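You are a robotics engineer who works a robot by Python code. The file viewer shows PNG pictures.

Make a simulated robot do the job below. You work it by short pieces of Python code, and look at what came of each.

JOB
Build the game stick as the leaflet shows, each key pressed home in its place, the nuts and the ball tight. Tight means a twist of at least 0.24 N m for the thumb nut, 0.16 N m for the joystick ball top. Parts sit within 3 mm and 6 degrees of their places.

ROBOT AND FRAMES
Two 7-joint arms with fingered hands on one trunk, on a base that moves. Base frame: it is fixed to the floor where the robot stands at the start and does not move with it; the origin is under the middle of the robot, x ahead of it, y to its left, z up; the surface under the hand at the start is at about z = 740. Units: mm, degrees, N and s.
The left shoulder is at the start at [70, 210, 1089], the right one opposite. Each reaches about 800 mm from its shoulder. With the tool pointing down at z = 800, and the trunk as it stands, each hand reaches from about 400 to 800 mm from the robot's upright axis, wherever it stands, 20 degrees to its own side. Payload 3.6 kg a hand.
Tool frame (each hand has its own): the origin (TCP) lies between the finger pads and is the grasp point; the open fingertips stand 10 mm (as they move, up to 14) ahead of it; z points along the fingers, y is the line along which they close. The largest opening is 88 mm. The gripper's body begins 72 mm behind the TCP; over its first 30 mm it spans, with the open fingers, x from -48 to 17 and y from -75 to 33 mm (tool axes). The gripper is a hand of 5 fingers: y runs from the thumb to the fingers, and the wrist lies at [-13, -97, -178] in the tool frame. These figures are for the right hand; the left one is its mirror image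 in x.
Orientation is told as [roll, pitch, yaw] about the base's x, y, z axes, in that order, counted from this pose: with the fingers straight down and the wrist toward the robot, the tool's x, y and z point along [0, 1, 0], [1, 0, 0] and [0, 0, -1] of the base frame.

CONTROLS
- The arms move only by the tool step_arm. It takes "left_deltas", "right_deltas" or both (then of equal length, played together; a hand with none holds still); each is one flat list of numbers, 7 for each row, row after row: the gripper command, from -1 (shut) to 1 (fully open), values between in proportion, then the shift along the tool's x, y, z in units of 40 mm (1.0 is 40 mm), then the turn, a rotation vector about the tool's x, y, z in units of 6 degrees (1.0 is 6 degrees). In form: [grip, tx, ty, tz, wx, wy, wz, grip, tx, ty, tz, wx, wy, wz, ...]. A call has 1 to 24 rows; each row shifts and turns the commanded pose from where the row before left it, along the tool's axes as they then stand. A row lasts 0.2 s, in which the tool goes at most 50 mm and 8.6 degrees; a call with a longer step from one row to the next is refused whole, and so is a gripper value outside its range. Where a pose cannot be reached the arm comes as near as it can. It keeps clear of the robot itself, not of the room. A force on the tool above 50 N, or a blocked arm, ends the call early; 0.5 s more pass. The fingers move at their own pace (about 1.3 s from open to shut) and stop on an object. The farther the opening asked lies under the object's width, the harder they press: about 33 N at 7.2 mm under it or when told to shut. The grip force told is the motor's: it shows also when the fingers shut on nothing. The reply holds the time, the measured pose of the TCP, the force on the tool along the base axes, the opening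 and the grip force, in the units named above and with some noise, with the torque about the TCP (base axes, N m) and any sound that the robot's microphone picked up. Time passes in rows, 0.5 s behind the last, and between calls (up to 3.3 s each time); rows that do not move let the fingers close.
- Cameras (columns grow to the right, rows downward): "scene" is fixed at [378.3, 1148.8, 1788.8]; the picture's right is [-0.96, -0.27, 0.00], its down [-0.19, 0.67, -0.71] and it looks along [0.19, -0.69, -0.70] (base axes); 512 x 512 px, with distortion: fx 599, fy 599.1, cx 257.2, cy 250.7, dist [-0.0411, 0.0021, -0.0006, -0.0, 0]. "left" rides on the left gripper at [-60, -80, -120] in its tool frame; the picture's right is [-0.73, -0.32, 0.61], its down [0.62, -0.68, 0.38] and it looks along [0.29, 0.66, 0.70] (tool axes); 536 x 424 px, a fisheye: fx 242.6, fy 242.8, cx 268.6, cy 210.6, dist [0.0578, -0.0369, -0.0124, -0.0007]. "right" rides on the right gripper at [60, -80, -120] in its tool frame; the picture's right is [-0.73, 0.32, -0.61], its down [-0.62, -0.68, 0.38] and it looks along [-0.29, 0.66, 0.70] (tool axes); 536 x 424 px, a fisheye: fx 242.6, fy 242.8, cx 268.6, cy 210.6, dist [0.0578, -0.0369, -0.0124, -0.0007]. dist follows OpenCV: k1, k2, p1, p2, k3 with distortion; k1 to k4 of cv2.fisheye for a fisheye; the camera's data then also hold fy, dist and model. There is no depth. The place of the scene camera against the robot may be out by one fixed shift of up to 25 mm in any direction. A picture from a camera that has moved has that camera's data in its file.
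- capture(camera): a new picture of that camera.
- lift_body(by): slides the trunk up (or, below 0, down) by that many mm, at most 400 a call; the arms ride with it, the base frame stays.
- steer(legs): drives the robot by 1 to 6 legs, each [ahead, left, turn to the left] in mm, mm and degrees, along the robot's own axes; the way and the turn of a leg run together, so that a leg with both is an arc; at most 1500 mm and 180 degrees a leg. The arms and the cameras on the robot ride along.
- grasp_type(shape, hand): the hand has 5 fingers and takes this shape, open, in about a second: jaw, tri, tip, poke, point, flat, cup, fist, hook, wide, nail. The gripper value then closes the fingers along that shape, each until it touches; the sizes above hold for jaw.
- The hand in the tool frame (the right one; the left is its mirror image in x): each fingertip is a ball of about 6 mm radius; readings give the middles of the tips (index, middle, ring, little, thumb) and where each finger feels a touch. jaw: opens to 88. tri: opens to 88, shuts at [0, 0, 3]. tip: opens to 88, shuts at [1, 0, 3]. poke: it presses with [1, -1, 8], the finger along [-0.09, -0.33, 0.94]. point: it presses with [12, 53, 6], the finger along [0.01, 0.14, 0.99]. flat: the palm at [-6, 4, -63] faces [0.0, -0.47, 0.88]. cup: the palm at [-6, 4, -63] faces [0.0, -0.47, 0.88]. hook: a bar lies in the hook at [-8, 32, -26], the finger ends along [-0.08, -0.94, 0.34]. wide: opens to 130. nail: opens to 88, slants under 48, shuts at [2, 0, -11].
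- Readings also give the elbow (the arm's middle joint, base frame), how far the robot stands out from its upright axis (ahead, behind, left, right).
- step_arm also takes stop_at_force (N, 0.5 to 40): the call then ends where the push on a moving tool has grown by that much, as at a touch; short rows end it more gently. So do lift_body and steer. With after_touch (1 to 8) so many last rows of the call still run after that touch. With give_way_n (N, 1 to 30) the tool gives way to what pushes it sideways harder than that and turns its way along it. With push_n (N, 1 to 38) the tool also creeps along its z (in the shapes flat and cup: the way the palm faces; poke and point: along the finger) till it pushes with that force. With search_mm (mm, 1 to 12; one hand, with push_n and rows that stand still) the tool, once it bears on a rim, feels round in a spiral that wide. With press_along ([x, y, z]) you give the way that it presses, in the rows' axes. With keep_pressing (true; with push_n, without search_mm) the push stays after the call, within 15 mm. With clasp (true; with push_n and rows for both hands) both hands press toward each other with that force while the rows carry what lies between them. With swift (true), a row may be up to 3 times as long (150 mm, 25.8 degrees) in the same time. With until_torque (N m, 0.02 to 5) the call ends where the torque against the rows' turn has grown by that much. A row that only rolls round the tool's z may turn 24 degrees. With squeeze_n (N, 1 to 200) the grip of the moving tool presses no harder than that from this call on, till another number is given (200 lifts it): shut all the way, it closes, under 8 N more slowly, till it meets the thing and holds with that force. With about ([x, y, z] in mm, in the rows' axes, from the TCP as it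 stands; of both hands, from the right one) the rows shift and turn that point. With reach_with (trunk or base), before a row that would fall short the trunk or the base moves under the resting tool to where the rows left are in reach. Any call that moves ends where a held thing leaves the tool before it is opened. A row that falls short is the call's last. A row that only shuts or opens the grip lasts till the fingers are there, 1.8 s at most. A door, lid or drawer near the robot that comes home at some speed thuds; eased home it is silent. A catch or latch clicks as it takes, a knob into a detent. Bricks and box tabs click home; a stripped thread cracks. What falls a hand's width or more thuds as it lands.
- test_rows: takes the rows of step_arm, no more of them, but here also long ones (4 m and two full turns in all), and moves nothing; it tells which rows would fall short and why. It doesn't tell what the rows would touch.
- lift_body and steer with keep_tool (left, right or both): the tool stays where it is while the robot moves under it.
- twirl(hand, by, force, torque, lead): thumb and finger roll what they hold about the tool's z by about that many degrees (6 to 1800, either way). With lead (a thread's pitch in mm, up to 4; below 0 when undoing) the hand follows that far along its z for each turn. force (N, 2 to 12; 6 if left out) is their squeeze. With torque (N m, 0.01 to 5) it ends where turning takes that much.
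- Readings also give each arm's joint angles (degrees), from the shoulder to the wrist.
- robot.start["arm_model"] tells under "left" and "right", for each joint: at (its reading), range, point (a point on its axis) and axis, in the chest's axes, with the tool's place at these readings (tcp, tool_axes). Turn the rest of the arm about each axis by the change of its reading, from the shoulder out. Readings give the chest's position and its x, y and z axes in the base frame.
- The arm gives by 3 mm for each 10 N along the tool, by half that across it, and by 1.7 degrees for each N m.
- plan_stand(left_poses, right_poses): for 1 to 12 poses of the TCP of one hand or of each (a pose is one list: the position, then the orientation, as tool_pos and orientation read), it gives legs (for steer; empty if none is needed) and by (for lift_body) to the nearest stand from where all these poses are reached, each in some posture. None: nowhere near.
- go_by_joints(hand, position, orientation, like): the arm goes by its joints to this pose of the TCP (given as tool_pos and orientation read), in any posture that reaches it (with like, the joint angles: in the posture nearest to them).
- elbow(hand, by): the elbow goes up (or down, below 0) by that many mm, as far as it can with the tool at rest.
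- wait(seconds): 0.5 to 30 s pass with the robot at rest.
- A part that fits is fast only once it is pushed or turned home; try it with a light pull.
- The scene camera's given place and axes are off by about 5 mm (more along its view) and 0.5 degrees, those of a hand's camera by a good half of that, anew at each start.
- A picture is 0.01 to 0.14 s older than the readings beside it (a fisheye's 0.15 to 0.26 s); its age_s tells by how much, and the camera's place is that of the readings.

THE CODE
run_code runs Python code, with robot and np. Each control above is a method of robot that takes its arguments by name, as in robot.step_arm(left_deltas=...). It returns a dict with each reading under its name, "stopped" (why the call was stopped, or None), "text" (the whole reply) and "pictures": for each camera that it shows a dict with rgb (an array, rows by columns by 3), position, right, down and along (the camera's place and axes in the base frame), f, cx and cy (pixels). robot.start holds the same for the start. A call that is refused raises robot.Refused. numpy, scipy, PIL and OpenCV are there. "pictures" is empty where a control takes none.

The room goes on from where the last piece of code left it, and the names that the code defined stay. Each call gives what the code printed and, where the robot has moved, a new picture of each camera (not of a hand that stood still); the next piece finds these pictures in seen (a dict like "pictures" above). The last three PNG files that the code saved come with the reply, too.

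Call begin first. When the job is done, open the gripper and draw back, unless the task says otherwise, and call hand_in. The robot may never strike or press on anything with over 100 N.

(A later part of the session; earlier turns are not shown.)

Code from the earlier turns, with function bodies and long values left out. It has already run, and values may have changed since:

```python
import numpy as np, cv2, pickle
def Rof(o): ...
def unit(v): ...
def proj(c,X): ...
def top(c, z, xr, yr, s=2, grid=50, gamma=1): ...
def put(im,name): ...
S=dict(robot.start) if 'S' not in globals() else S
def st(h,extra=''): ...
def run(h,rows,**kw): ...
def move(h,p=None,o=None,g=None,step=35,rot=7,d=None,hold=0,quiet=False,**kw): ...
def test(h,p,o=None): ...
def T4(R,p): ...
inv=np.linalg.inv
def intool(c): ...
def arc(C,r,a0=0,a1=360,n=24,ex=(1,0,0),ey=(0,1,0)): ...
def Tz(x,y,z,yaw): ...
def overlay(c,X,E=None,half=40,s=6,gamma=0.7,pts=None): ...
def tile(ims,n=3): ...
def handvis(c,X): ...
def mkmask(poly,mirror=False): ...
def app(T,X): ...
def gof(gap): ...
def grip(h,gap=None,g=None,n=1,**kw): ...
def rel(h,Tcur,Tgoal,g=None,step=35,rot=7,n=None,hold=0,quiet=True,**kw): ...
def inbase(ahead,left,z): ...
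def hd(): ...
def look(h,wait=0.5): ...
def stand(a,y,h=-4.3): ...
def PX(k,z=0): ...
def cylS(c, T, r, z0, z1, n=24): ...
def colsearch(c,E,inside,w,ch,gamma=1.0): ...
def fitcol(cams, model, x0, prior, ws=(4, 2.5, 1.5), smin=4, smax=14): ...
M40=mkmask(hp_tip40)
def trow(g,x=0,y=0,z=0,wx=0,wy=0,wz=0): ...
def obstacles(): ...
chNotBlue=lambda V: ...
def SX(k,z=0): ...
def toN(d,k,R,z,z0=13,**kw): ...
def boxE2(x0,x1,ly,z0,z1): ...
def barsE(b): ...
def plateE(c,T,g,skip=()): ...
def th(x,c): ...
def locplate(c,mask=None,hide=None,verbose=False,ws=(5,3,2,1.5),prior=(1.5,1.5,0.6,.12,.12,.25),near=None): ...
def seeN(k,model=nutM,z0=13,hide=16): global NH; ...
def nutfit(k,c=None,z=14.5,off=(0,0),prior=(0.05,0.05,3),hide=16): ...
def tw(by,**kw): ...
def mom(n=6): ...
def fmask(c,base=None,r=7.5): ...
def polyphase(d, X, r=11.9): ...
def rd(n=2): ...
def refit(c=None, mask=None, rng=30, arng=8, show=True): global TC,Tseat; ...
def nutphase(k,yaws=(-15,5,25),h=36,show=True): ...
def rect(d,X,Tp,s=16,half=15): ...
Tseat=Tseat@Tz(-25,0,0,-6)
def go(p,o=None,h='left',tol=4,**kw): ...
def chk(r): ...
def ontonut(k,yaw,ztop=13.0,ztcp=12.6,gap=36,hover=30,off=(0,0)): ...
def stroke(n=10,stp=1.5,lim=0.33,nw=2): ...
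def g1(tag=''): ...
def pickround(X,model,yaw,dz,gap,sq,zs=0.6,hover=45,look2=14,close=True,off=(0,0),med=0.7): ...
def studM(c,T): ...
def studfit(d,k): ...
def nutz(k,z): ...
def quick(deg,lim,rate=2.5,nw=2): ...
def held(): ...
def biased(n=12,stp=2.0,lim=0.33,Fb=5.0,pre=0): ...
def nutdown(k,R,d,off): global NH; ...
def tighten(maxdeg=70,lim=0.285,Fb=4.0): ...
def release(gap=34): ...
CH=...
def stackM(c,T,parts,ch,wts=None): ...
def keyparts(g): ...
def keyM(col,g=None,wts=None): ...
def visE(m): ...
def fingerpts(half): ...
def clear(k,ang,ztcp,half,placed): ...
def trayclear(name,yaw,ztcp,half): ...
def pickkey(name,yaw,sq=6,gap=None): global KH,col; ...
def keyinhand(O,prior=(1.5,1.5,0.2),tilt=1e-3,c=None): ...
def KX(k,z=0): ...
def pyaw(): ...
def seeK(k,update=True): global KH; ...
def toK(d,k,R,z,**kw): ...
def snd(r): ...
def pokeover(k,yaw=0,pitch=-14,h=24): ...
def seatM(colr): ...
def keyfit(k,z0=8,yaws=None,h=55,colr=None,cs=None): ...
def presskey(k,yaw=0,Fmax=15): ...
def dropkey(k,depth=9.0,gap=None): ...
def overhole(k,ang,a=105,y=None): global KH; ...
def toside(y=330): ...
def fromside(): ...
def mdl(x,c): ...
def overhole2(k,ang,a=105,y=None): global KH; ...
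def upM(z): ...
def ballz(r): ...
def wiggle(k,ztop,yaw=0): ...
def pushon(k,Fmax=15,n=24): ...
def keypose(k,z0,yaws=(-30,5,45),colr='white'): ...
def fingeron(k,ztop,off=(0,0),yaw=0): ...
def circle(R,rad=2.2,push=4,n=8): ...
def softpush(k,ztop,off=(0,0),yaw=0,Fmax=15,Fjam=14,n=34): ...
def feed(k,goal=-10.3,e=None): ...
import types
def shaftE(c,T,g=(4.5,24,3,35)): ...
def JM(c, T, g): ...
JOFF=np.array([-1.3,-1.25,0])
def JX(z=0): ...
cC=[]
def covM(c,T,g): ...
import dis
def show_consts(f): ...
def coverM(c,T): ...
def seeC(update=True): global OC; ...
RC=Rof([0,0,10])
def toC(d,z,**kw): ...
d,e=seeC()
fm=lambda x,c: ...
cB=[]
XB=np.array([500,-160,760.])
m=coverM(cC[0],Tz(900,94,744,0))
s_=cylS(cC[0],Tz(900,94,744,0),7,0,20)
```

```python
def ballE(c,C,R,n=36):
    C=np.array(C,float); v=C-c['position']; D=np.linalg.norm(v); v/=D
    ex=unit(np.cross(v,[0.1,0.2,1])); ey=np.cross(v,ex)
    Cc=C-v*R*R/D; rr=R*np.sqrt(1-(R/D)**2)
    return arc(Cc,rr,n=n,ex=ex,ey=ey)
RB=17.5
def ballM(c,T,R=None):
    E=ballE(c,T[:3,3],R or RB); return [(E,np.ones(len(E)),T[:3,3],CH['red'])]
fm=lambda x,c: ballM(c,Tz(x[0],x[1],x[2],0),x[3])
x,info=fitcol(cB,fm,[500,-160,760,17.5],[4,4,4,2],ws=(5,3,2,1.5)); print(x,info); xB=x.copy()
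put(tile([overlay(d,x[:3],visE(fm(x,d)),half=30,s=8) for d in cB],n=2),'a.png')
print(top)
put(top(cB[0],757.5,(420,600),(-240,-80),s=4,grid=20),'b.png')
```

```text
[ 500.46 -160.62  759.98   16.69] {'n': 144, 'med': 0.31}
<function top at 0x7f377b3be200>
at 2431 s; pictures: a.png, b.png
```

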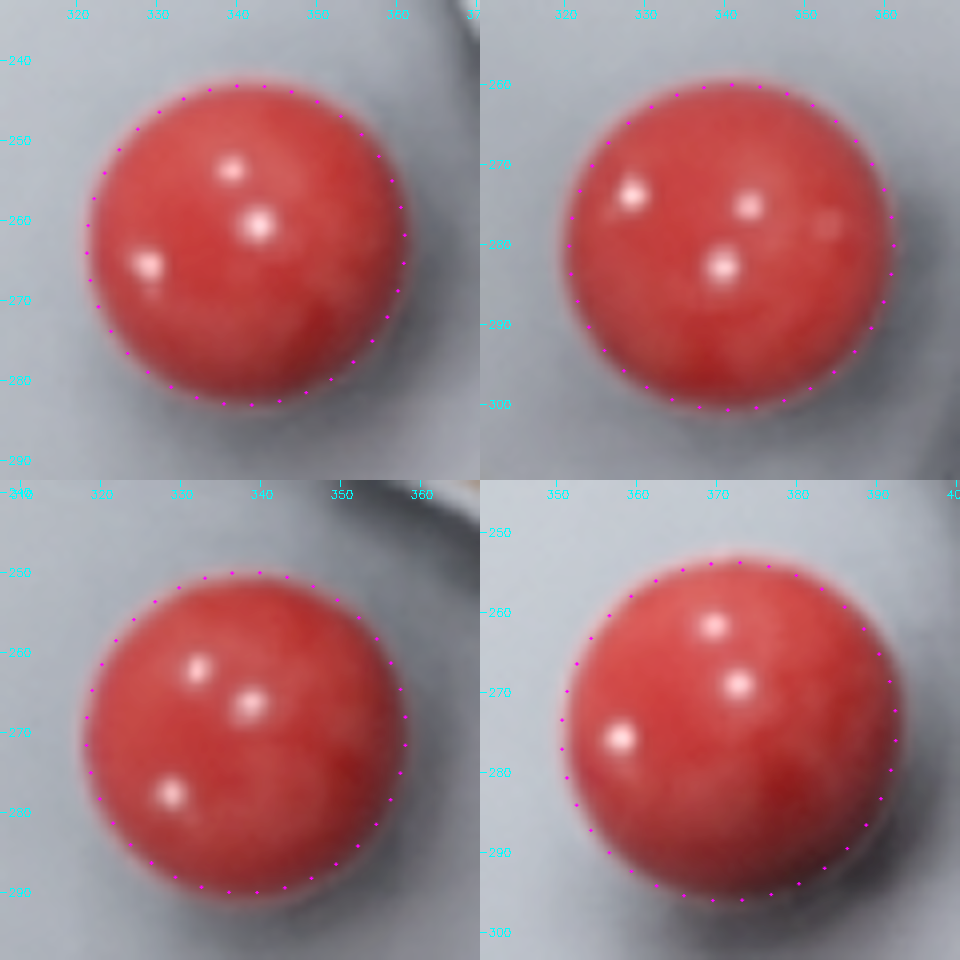

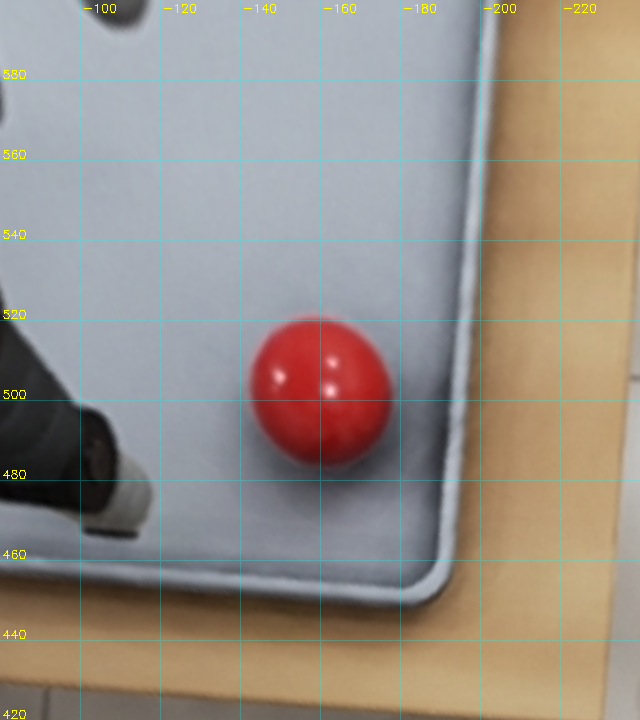

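```python
RB=16.75
out=pickround([500.5,-160.6,760],ballM,0,2.7,46,6,close=False,hover=50,look2=18)
print(out); st('left'); print(S['left_fingertips'],S.get('left_touch'))
```

```text
fit [ 499.36 -161.33  759.65] {'n': 31, 'med': 0.09}
fit [ 500.38 -160.74  760.  ] {'n': 28, 'med': 0.12}
in tool [ 0.41 -0.6   1.42] {'n': 16, 'med': 0.09} None
[ 500.76 -161.4   759.97]
 left t 2438.7 p [500.3, -162.3, 760.9] o [0.1, -0.2, 0.0] F [-0.8, 0.2, -0.4] M [0.01, -0.01, 0.04] gap 47.3 gf 0.0 stop: None
    | left joints allow a turn about the tool's z of: [60.0, -100.0]
    | stops so far: 1
[[0.5, 29.1, 1.6], [6.9, -3.7, -39.1], [21.7, -6.3, -45.4], [31.5, -6.8, -51.5], [0.2, -29.5, 3.0]] None
at 2439 s; pictures: scene, left, a.png
```

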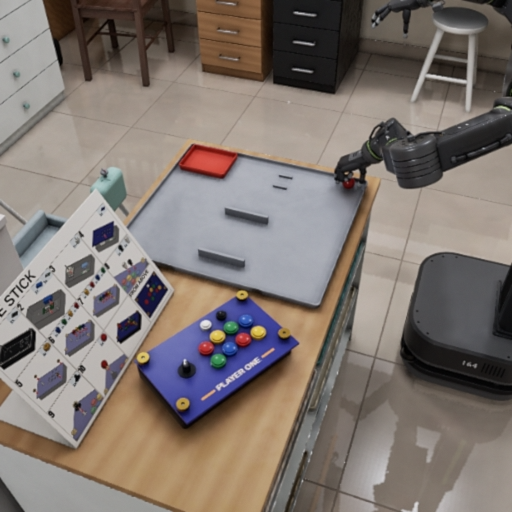

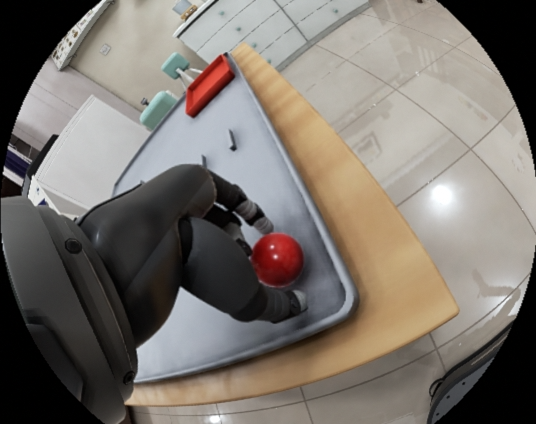

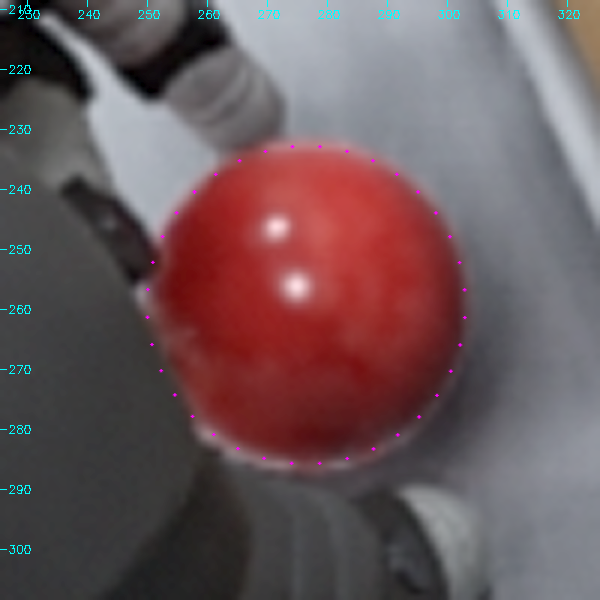

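```python
def ballin(z0,pz=0.5,show=True):
    c=look('left'); ct=intool(c); ct['mask']=fmask(c)
    fm=lambda x,c: ballM(c,Tz(x[0],x[1],x[2],0))
    x,info=fitcol([ct],fm,[0,0,z0],[2,2,pz],ws=(4,2.5,1.5))
    print('ball in tool',x,info,'TCP',c['T'][:3,3],'->',app(c['T'],x))
    if show: put(overlay(ct,x,visE(fm(x,ct)),half=45,s=7),'a.png')
    return x,c
x,c=ballin(S['left_tool_pos'][2]-759.5)
run('left',[trow(gof(46),x=x[0],y=x[1],z=x[2]-2.7),trow(gof(46))])
x,c=ballin(2.7); st('left')
```

```text
ball in tool [0.05 0.17 1.46] {'n': 16, 'med': 0.15} TCP [ 500.28 -160.02  760.04] -> [ 500.45 -159.98  758.58]
ball in tool [0.13 0.04 2.75] {'n': 16, 'med': 0.1} TCP [ 500.73 -160.32  762.26] -> [ 500.78 -160.19  759.52]
 left t 2440.5 p [501.0, -160.4, 761.7] o [0.1, -0.2, 0.0] F [-1.0, -0.5, -0.2] M [-0.02, 0.02, 0.01] gap 47.3 gf 0.0 stop: None
    | left_mean force: [-0.03, -0.35, 0.05]
    | right_mean force: [-0.04, -0.33, -0.17]
    | stops so far: 1
at 2440 s; pictures: scene, a.png
```

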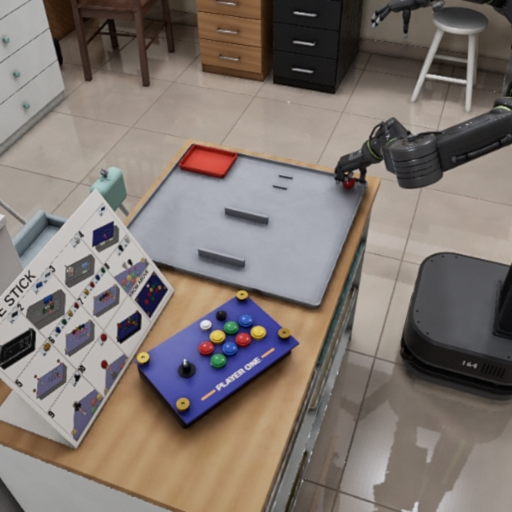

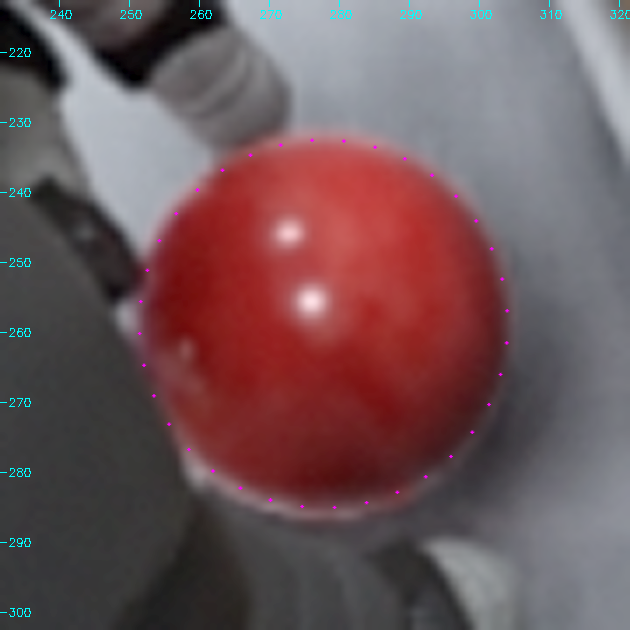

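```python
grip('left',g=-1,squeeze_n=6); st('left'); print(S['left_fingertips'])
x,c=ballin(2.7)
if S.get('left_touch') and S['left_touch'][0] and S['left_touch'][4] and S['left_finger_gap']>26:
    move('left',d=[0,0,25],step=6,quiet=True)
    x,c=ballin(2.7); st('left')
```

```text
left t 2442.2 p [500.9, -160.4, 761.6] o [0.1, -0.2, 0.0] F [0.5, 0.0, 0.2] M [0.01, -0.02, 0.0] gap 29.7 gf 6.2 stop: None
    | left_mean force: [0.08, -0.07, 0.23]
    | left_touch: [[-0.5, 16.0, 2.9], -, -, -, [0.7, -18.0, 2.1]]
    | right_mean force: [-0.02, 0.07, 0.26]
    | left joints allow a turn about the tool's z of: [60.0, -100.0]
    | stops so far: 1
[[-0.2, 19.5, 3.6], [6.8, -2.4, -45.0], [20.4, -6.1, -50.9], [29.5, -6.9, -56.0], [-0.9, -21.8, 2.6]]
ball in tool [0.6  0.05 2.7 ] {'n': 13, 'med': 0.05} TCP [ 500.73 -160.32  762.16] -> [ 500.8  -159.72  759.46]
ball in tool [ 0.38 -0.17  2.65] {'n': 13, 'med': 0.09} TCP [ 499.93 -158.77  788.16] -> [ 499.78 -158.39  785.5 ]
 left t 2444.8 p [499.3, -158.2, 787.7] o [0.1, -0.2, 0.0] F [0.4, -0.1, -0.3] M [0.0, 0.0, 0.02] gap 30.1 gf 6.1 stop: None
    | left_mean force: [0.26, -0.04, -0.21]
    | left_touch: [[-0.4, 16.6, 3.0], -, -, -, [0.6, -18.3, 1.9]]
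    | right_mean force: [0.16, 0.28, -0.1]
    | stops so far: 1
at 2445 s; pictures: scene, left, a.png
```

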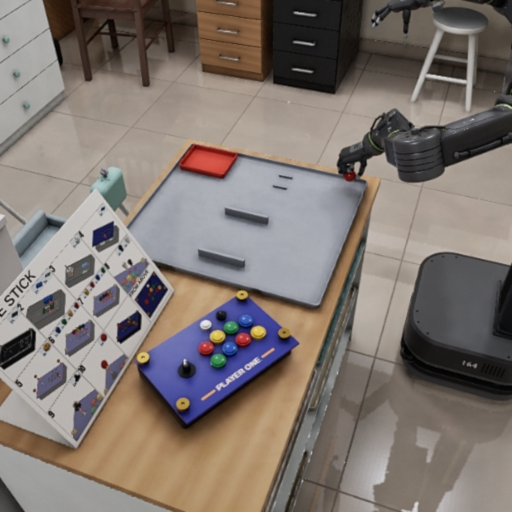

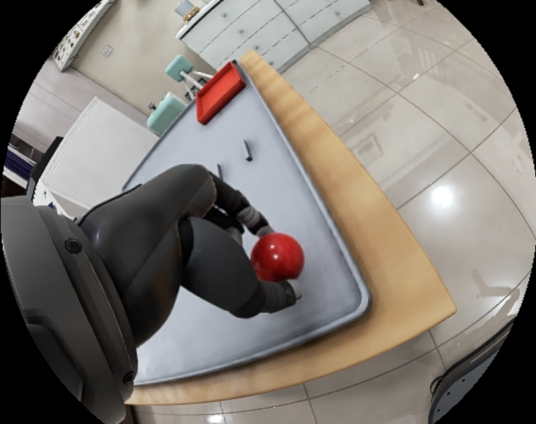

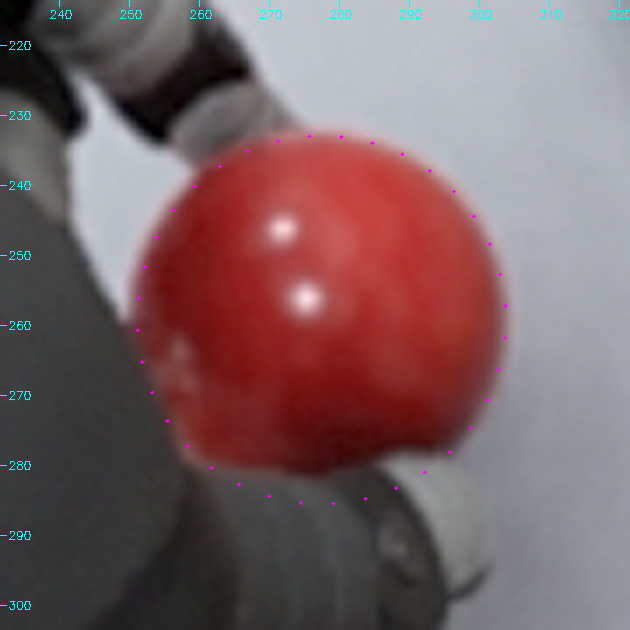

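```python
go([560,-160,880],[0,0,0],g=-1,step=20)
stand(70,-150)
print(S['robot x, y, heading'],S['stopped']); st('left'); st('right')
for o in ([0,-50,-70],[0,-40,-70],[0,-50,-55],[0,-35,-45],[-40,-20,0],[-45,-20,-20],[-50,0,0]):
    print(o,str(test('left',[610,-70,910],o))[:150].split('\n')[0], np.round(Rof(o)[:,2],2))
for p,o in (([672,-215,862],[0,-45,30]),([660,-230,862],[0,-45,20]),([660,-230,880],[0,-55,25])):
    print(p,o,str(test('right',p,o))[:150].split('\n')[0])
```

```text
base [60.7, -151.6, -4.2]
[60.7, -151.6, -4.2] None
 left t 2448.8 p [596.0, -20.9, 879.8] o [-0.4, 0.2, -0.1] F [0.4, 0.1, -1.1] M [-0.01, -0.04, 0.02] gap 29.8 gf 5.9 stop: None
    | left_touch: [[0.0, 15.5, 2.8], -, -, -, [0.3, -18.5, 2.2]]
    | stops so far: 1
 right t 2448.8 p [507.5, -467.3, 1001.6] o [-0.5, -14.7, 5.4] F [1.2, 1.1, 0.6] M [0.02, -0.04, 0.01] gap 87.6 gf 0.1 stop: None
    | left_touch: [[0.0, 15.5, 2.8], -, -, -, [0.3, -18.5, 2.2]]
    | stops so far: 1
[0, -50, -70] every row is in reach [ 0.26 -0.72 -0.64]
[0, -40, -70] every row is in reach [ 0.22 -0.6  -0.77]
[0, -50, -55] every row is in reach [ 0.44 -0.63 -0.64]
[0, -35, -45] every row is in reach [ 0.41 -0.41 -0.82]
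[-40, -20, 0] every row is in reach [ 0.26 -0.64 -0.72]
[-45, -20, -20] every row is in reach [-0.01 -0.75 -0.66]
[-50, 0, 0] every row is in reach [ 0.   -0.77 -0.64]
[672, -215, 862] [0, -45, 30] every row is in reach
[660, -230, 862] [0, -45, 20] every row is in reach
[660, -230, 880] [0, -55, 25] every row is in reach
at 2449 s; pictures: scene, right, left
```

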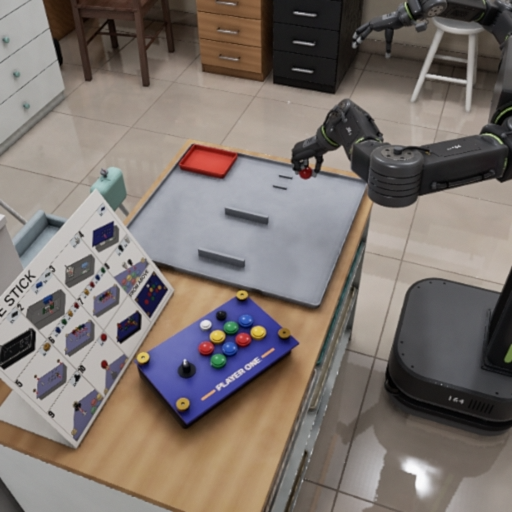

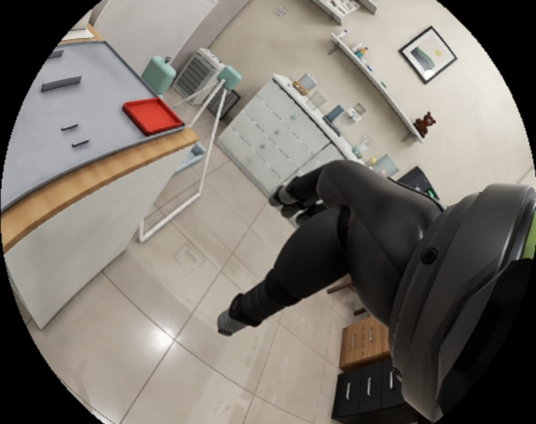

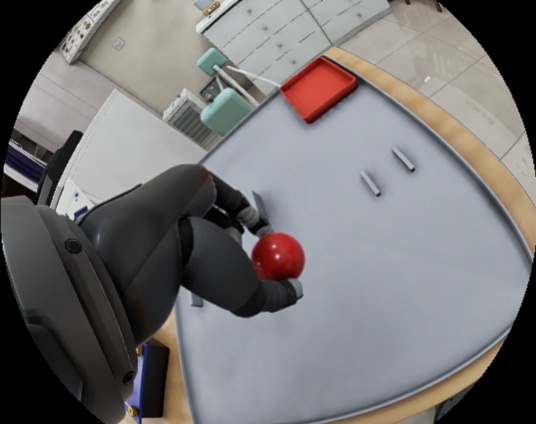

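```python
go([610,-70,920],[0,-50,-70],g=-1,step=20,rot=5)
go([640,-290,900],[0,-45,20],h='right',g=1,step=30)
go([665,-225,862],[0,-45,25],h='right',g=1,step=20)
st('left'); st('right')
cr=look('right'); cl=look('left')
Xb=app(cl['T'],np.array([0.3,-0.5,2.7]))
print(Xb,cr['position'])
put(overlay(cr,Xb,None,half=45,s=10),'a.png')
```

```text
left t 2456.7 p [609.5, -68.1, 920.3] o [0.1, -50.1, -70.0] F [0.6, -0.2, -0.2] M [-0.02, 0.02, 0.03] gap 28.9 gf 6.0 stop: None
    | left_touch: [[0.0, 16.4, 3.0], -, -, -, [-0.3, -17.7, 2.1]]
    | right joints allow a turn about the tool's z of: [50.0, -310.0]
    | stops so far: 1
 right t 2456.7 p [665.5, -225.4, 863.5] o [0.0, -45.2, 25.1] F [-0.2, -0.5, -0.4] M [-0.02, 0.02, 0.03] gap 87.6 gf 0.0 stop: None
    | left_touch: [[0.0, 16.4, 3.0], -, -, -, [-0.3, -17.7, 2.1]]
    | right joints allow a turn about the tool's z of: [50.0, -310.0]
    | stops so far: 1
[610.55 -69.45 917.68] [ 506.75 -235.08  889.6 ]
at 2458 s; pictures: scene, right, left, a.png
```

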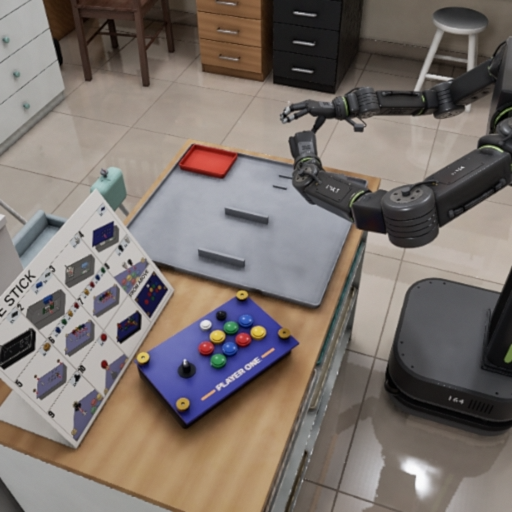

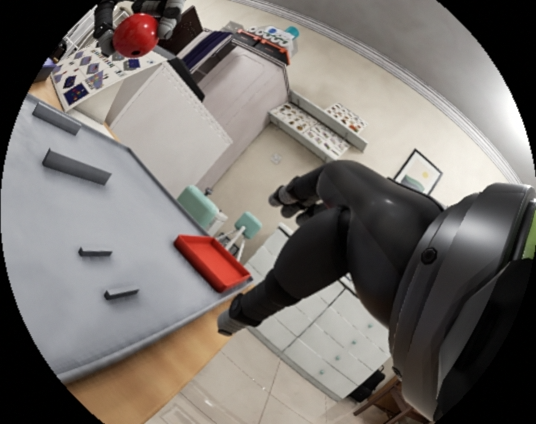

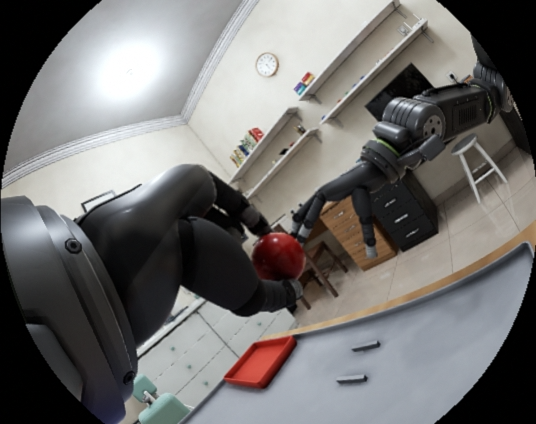

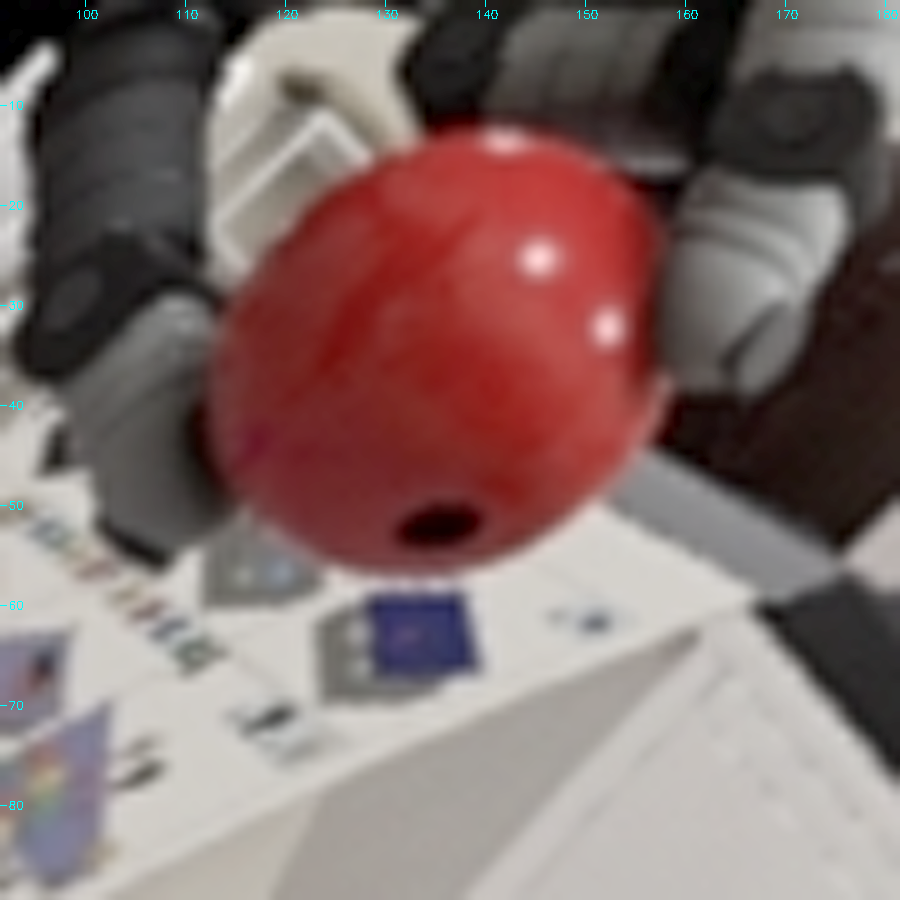

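```python
views=[(cr,cl)]
print(str(test('right',[655,-195,875],[0,-50,45]))[:40])
go([655,-195,875],[0,-50,45],h='right',g=1,step=15,rot=5)
print(str(test('left',[610,-60,925],[0,-65,-85]))[:40])
go([610,-60,925],[0,-65,-85],g=-1,step=15,rot=5)
cr=look('right'); cl=look('left'); views.append((cr,cl))
ims=[]
for cr_,cl_ in views:
    Xb=app(cl_['T'],np.array([0.3,-0.5,2.7]))
    c2=dict(cr_); c2['mask']=np.zeros(c2['rgb'].shape[:2],bool) if False else c2.get('mask')
    fm=lambda x,c: ballM(c,Tz(x[0],x[1],x[2],0),x[3])
    x,info=fitcol([cr_],fm,list(Xb)+[17],[2,2,2,1],ws=(5,3,2,1.5)); print(x,info,x[:3]-Xb)
    cr_['ball']=x
    ax=cl_['T'][:3,2]
    ims.append(overlay(cr_,x[:3],visE(fm(x,cr_)),half=30,s=12,pts=arc(x[:3]+16.5*ax,3.2,ex=cl_['T'][:3,0],ey=cl_['T'][:3,1])))
put(tile(ims,n=2),'a.png')
```

```text
every row is in reach
right fingertips a
every row is in reach
left fingertips at
[608.06 -67.94 917.9   16.9 ] {'n': 32, 'med': 0.24} [-2.49  1.52  0.22]
[609.55 -61.51 922.2   16.46] {'n': 34, 'med': 0.14} [-1.04  0.58  0.73]
at 2462 s; pictures: scene, right, left, a.png
```

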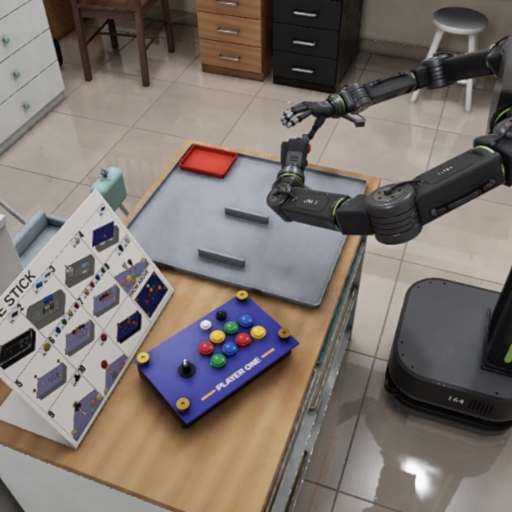

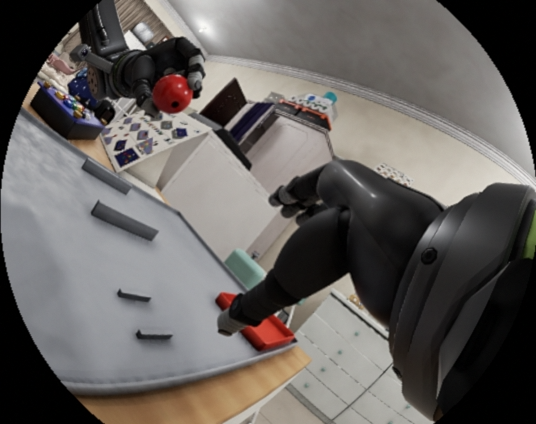

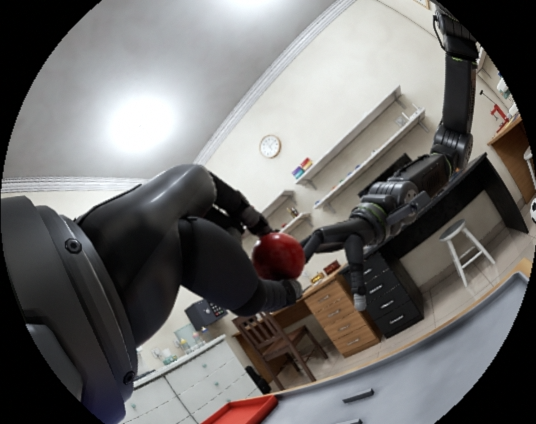

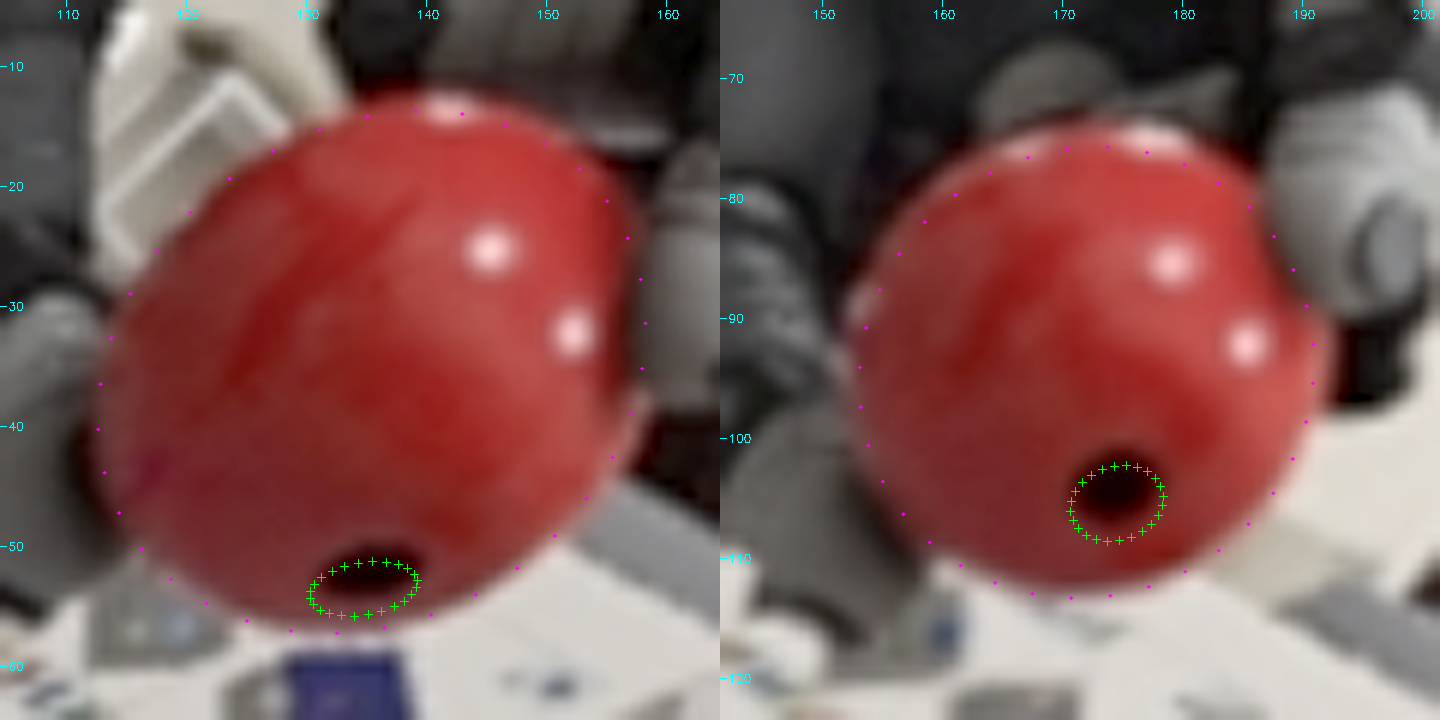

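```python
go([620,-300,900],[0,-40,20],h='right',g=1,step=25)
go(inbase(470,-280,1000),[0,-15,hd()+10],h='right',g=1,step=30)
go(inbase(540,170,920),[0,0,hd()+10],g=-1,step=20,rot=5)
x,c=ballin(2.7)
stand(105,340)
print(S['robot x, y, heading'],S['stopped'])
go(JX(34+19+35),[0,0,10],g=-1,step=25,hold=1)
x,c=ballin(2.7); st('left')
```

```text
ball in tool [ 0.55 -0.3   2.61] {'n': 14, 'med': 0.15} TCP [612.54 -24.01 920.34] -> [612.2  -23.49 917.73]
base [131.3, 344.0, -4.4]
[131.3, 344.0, -4.4] None
ball in tool [ 0.32 -0.23  2.66] {'n': 14, 'med': 0.12} TCP [702.24 554.25 881.86] -> [701.96 554.52 879.2 ]
 left t 2476.3 p [702.2, 555.2, 881.3] o [-0.1, 0.1, 10.1] F [-1.0, 0.1, -0.6] M [0.02, 0.01, -0.02] gap 28.7 gf 6.3 stop: None
    | left_mean force: [0.41, -0.18, -0.1]
    | left_touch: [[-0.2, 16.3, 3.4], -, -, -, [0.1, -17.1, 1.9]]
    | right_mean force: [-0.34, -0.22, -0.21]
    | stops so far: 1
at 2476 s; pictures: scene, right, left, a.png
```

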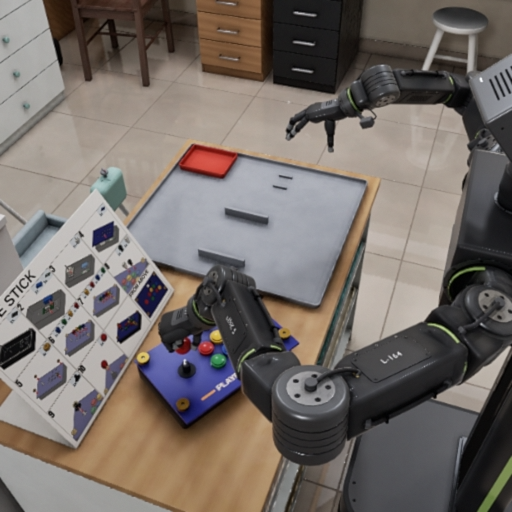

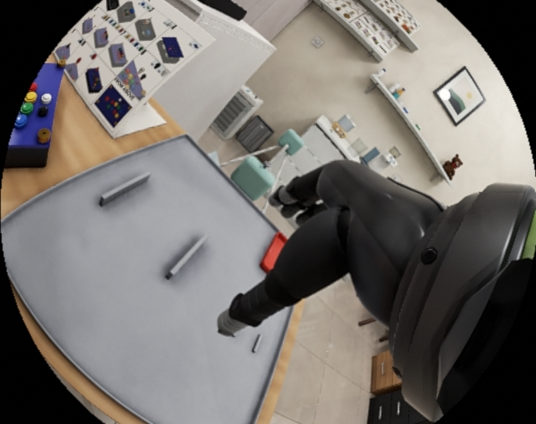

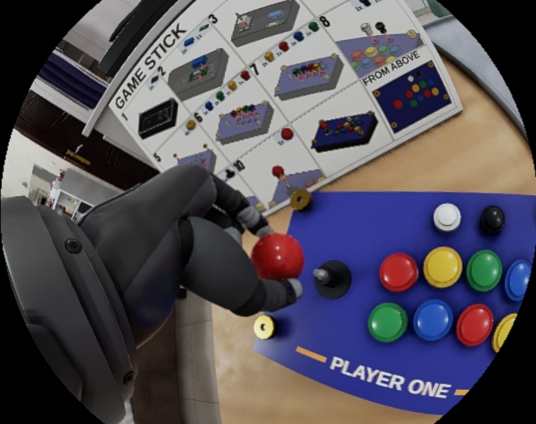

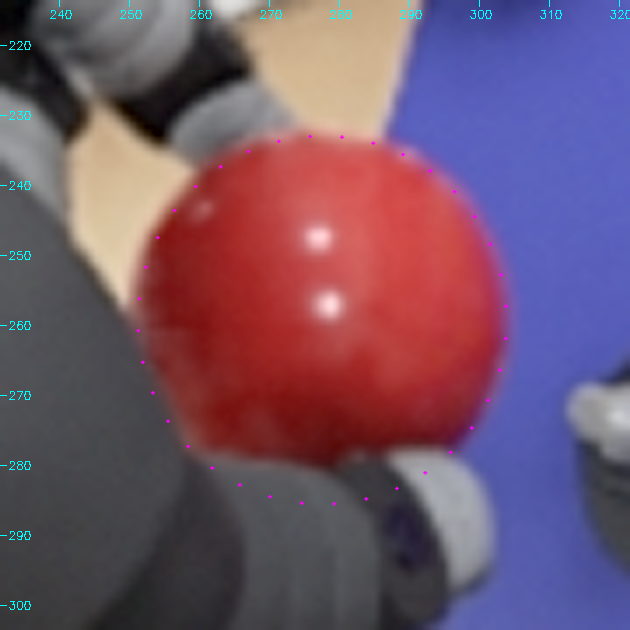

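```python
def ballin2(c,z0=2.7,R0=17.0,pR=0.6,show=False):
    ct=intool(c); ct['mask']=np.zeros_like(fmask(c))
    def fm(x,c):
        E=ballE(c,x[:3],x[3],n=60); uv=proj(c,E[:,0])
        v=((uv[:,1]<273)&~((uv[:,0]<258)&(uv[:,1]>259))).astype(float)
        return [(E,v,np.array(x[:3]),CH['red'])]
    x,info=fitcol([ct],fm,[0,-0.5,z0,R0],[2,2,0.3,pR],ws=(3,2,1.5))
    print('ball in tool',x,info)
    return x,overlay(ct,x[:3],visE(fm(x,ct)),half=45,s=7)
m=fmask(c); print(m.dtype,m.shape,m.min(),m.max(),m[257,278],m[257,150],m[100,400])
x,ov=ballin2(c); put(ov,'a.png')
```

```text
uint8 (424, 536) 0 1 0 1 0
ball in tool [ 0.82 -0.09  2.68 17.12] {'n': 35, 'med': 0.13}
at 2476 s; pictures: a.png
```

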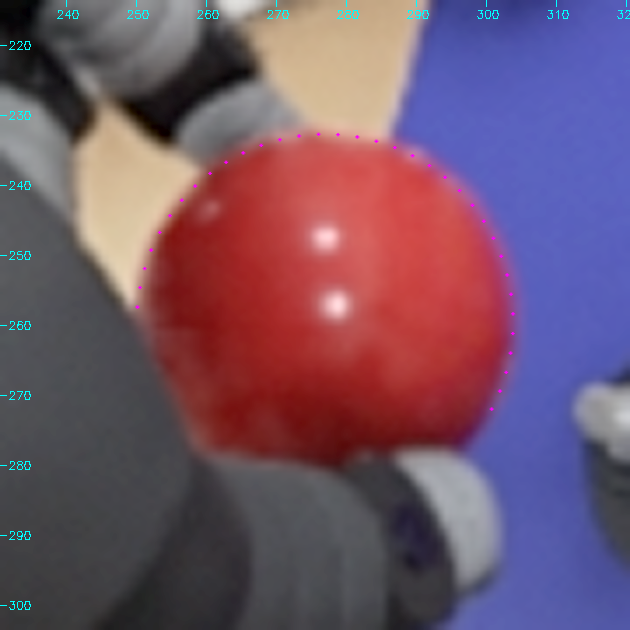

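```python
BH=np.array([0.55,-0.2,2.7]); HM=16.5
def seeB(update=True,show=True):
    global BH
    c=look('left'); m=fmask(c)
    x,ov=ballin2(c,z0=BH[2])
    if update: BH=np.array([x[0]-0.25,x[1]-0.1,x[2]])
    hide=[(app(c['T'],BH),21)]+[(JX(z),r_) for z,r_ in ((0,22),(15,12),(25,10),(34,8))]
    d=locplate(c,m,hide)
    P=app(d['T'],BH+[0,0,HM])
    e=app(inv(Tseat),P)-(np.array(PX('J'))+JOFF)
    print('  hole mouth vs shaft axis (plate frame)',e,'F',S.get('left_mean force'),'touch',S.get('left_touch'))
    if show: put(tile([ov,overlay(d,JX(25),None,half=45,s=7,pts=np.vstack([arc(JX(34),3),arc(JX(24),4.5),arc(JX(2)+Tseat[:3,:3]@[-.6,-.35,0],17.8)]))],n=2),'a.png')
    return d,e
def toB(d,z,**kw):
    return rel('left',d['T'],T4(RC,JX(z)-RC@(BH+[0,0,HM])),g=-1,**kw)
d,e=seeB()
r=toB(d,52,step=8,stop_at_force=3); d,e=seeB()
put(overlay(d,JX(25),None,half=35,s=10,pts=np.vstack([arc(JX(34),3),arc(JX(24),4.5)])),'b.png')
r=toB(d,38,step=5,stop_at_force=3); d,e=seeB()
if np.hypot(*e[:2])>0.4:
    r=toB(d,37,step=4,stop_at_force=3); d,e=seeB()
st('left')
```

```text
Traceback (most recent call last):
  File "code241", line 16, in <module>
    d,e=seeB()
        ~~~~^^
  File "code241", line 5, in seeB
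    x,ov=ballin2(c,z0=BH[2])
         ~~~~~~~^^^^^^^^^^^^
  File "code240", line 7, in ballin2
    x,info=fitcol([ct],fm,[0,-0.5,z0,R0],[2,2,0.3,pR],ws=(3,2,1.5))
           ~~~~~~^^^^^^^^^^^^^^^^^^^^^^^^^^^^^^^^^^^^^^^^^^^^^^^^^^
AttributeError: 'float' object has no attribute 'get'
at 2477 s; pictures: scene
```

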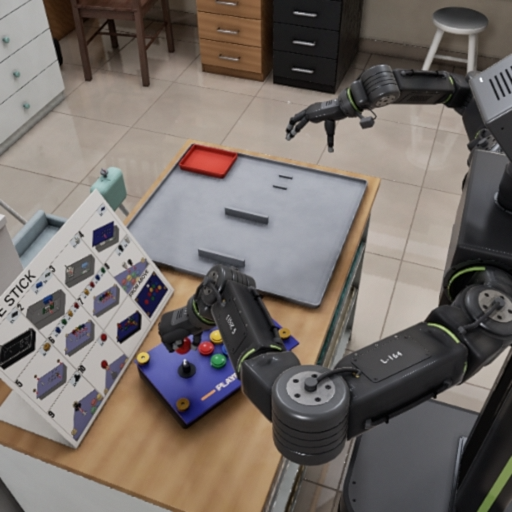

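```python
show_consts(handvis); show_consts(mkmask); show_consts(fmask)
dis.dis(handvis)
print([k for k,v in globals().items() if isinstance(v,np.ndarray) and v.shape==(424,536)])
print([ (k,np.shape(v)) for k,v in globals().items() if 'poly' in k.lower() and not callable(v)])
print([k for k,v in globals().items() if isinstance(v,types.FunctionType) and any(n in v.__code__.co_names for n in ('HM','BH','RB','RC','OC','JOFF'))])
```

```text
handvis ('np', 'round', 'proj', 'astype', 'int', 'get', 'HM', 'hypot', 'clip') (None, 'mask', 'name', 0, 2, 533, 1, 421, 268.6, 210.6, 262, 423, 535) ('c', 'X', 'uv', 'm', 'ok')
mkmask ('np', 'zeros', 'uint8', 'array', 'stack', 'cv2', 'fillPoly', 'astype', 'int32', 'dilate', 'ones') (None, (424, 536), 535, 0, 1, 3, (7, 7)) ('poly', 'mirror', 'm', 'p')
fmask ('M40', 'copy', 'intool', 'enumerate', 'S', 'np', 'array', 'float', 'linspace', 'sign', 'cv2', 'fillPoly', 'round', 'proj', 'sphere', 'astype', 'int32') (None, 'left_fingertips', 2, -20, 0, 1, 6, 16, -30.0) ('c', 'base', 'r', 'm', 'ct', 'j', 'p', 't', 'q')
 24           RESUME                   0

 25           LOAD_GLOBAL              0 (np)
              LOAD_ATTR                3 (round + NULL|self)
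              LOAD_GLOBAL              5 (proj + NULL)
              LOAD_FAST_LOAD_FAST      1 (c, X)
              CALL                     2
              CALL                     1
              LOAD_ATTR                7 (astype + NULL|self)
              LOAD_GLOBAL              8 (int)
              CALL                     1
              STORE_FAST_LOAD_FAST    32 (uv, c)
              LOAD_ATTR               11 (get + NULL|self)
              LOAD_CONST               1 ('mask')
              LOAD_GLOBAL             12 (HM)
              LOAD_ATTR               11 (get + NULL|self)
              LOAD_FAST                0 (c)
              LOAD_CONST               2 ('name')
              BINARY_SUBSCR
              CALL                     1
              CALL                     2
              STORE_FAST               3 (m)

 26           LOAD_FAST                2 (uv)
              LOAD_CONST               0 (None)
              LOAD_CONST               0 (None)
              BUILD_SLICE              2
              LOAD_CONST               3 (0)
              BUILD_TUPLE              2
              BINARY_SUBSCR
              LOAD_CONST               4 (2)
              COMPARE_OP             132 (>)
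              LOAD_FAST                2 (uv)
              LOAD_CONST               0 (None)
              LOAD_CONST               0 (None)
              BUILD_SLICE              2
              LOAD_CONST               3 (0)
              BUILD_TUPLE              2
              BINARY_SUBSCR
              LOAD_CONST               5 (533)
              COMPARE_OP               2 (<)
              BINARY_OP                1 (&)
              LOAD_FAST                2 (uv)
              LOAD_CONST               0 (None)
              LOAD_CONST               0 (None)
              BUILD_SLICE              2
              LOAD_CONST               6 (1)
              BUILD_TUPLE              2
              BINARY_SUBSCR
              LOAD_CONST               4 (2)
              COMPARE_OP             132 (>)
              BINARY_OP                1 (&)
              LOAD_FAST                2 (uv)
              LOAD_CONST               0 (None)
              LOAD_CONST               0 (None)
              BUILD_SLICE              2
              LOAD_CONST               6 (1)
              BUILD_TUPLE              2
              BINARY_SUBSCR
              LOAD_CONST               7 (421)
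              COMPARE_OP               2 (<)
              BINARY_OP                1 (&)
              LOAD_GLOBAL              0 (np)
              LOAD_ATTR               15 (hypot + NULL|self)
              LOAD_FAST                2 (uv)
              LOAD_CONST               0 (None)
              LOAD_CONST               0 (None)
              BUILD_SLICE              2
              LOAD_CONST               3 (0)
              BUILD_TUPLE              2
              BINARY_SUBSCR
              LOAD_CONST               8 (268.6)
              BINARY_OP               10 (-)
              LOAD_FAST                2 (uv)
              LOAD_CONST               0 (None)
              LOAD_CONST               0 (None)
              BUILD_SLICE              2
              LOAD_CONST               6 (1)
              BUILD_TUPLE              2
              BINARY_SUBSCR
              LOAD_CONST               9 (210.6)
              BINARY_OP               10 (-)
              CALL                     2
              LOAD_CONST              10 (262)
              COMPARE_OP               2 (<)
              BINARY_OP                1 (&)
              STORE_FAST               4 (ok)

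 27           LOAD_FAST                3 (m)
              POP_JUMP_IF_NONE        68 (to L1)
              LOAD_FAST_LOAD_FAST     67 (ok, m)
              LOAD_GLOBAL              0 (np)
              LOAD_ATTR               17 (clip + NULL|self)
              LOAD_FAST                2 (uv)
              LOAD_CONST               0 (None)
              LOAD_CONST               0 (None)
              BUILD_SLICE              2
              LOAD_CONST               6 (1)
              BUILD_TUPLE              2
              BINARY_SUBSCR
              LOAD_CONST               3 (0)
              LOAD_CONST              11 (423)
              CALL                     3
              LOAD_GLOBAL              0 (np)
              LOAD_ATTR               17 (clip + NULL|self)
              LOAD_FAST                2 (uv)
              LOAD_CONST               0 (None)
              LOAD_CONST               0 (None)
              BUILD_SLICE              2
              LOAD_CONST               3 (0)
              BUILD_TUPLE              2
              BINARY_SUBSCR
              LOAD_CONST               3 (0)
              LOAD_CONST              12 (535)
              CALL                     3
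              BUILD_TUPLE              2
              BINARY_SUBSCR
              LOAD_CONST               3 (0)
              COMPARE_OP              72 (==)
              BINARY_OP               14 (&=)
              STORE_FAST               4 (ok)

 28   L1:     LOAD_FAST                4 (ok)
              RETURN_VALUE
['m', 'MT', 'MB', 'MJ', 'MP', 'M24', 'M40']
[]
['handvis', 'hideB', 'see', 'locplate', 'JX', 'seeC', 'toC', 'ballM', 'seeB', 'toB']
at 2477 s; pictures: none, as the robot has not moved
```

```python
HM={'left':M40,'right':np.ascontiguousarray(M40[:,::-1])}
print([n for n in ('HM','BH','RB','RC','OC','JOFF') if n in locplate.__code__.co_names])
HMO=16.5
def seeB(update=True,show=True):
    global BH
    c=look('left'); m=fmask(c)
    x,ov=ballin2(c,z0=BH[2])
    if update: BH=np.array([x[0]-0.25,x[1]-0.1,x[2]])
    hide=[(app(c['T'],BH),21)]+[(JX(z),r_) for z,r_ in ((0,22),(15,12),(25,10),(34,8))]
    d=locplate(c,m,hide)
    P=app(d['T'],BH+[0,0,HMO])
    e=app(inv(Tseat),P)-(np.array(PX('J'))+JOFF)
    print('  hole mouth vs shaft axis (plate frame)',e,'F',S.get('left_mean force'),'touch',S.get('left_touch'))
    if show: put(tile([ov,overlay(d,JX(25),None,half=45,s=7,pts=np.vstack([arc(JX(34),3),arc(JX(24),4.5),arc(JX(2)+Tseat[:3,:3]@[-.6,-.35,0],17.8)]))],n=2),'a.png')
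    return d,e
def toB(d,z,**kw):
    return rel('left',d['T'],T4(RC,JX(z)-RC@(BH+[0,0,HMO])),g=-1,**kw)
d,e=seeB()
put(overlay(d,JX(25),None,half=35,s=10,pts=np.vstack([arc(JX(34),3),arc(JX(24),4.5)])),'b.png')
r=toB(d,50,step=8,stop_at_force=3); d,e=seeB()
r=toB(d,38,step=5,stop_at_force=3); d,e=seeB()
if np.hypot(*e[:2])>0.4:
    r=toB(d,37,step=4,stop_at_force=3); d,e=seeB()
st('left')
```

```text
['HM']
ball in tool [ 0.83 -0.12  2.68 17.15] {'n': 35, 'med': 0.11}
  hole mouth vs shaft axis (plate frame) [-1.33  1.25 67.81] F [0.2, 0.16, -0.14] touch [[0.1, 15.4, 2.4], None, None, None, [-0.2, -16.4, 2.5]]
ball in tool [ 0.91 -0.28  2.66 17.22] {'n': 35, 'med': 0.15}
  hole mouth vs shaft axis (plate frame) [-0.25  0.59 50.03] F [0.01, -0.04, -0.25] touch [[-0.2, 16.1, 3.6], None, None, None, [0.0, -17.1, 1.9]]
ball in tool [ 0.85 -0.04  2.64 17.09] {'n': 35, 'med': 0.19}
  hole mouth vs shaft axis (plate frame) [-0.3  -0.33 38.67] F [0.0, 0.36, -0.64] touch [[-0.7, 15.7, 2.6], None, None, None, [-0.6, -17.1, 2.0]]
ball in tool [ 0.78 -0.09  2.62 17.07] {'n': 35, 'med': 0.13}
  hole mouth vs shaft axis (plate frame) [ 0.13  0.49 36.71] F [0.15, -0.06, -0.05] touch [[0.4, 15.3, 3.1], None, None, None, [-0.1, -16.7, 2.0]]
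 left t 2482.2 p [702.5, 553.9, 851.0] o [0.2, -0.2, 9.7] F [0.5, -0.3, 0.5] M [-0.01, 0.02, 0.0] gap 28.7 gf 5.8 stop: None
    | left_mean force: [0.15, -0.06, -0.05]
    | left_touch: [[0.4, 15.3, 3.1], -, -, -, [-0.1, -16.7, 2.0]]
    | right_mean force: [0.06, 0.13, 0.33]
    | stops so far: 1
at 2482 s; pictures: scene, left, b.png, a.png
```

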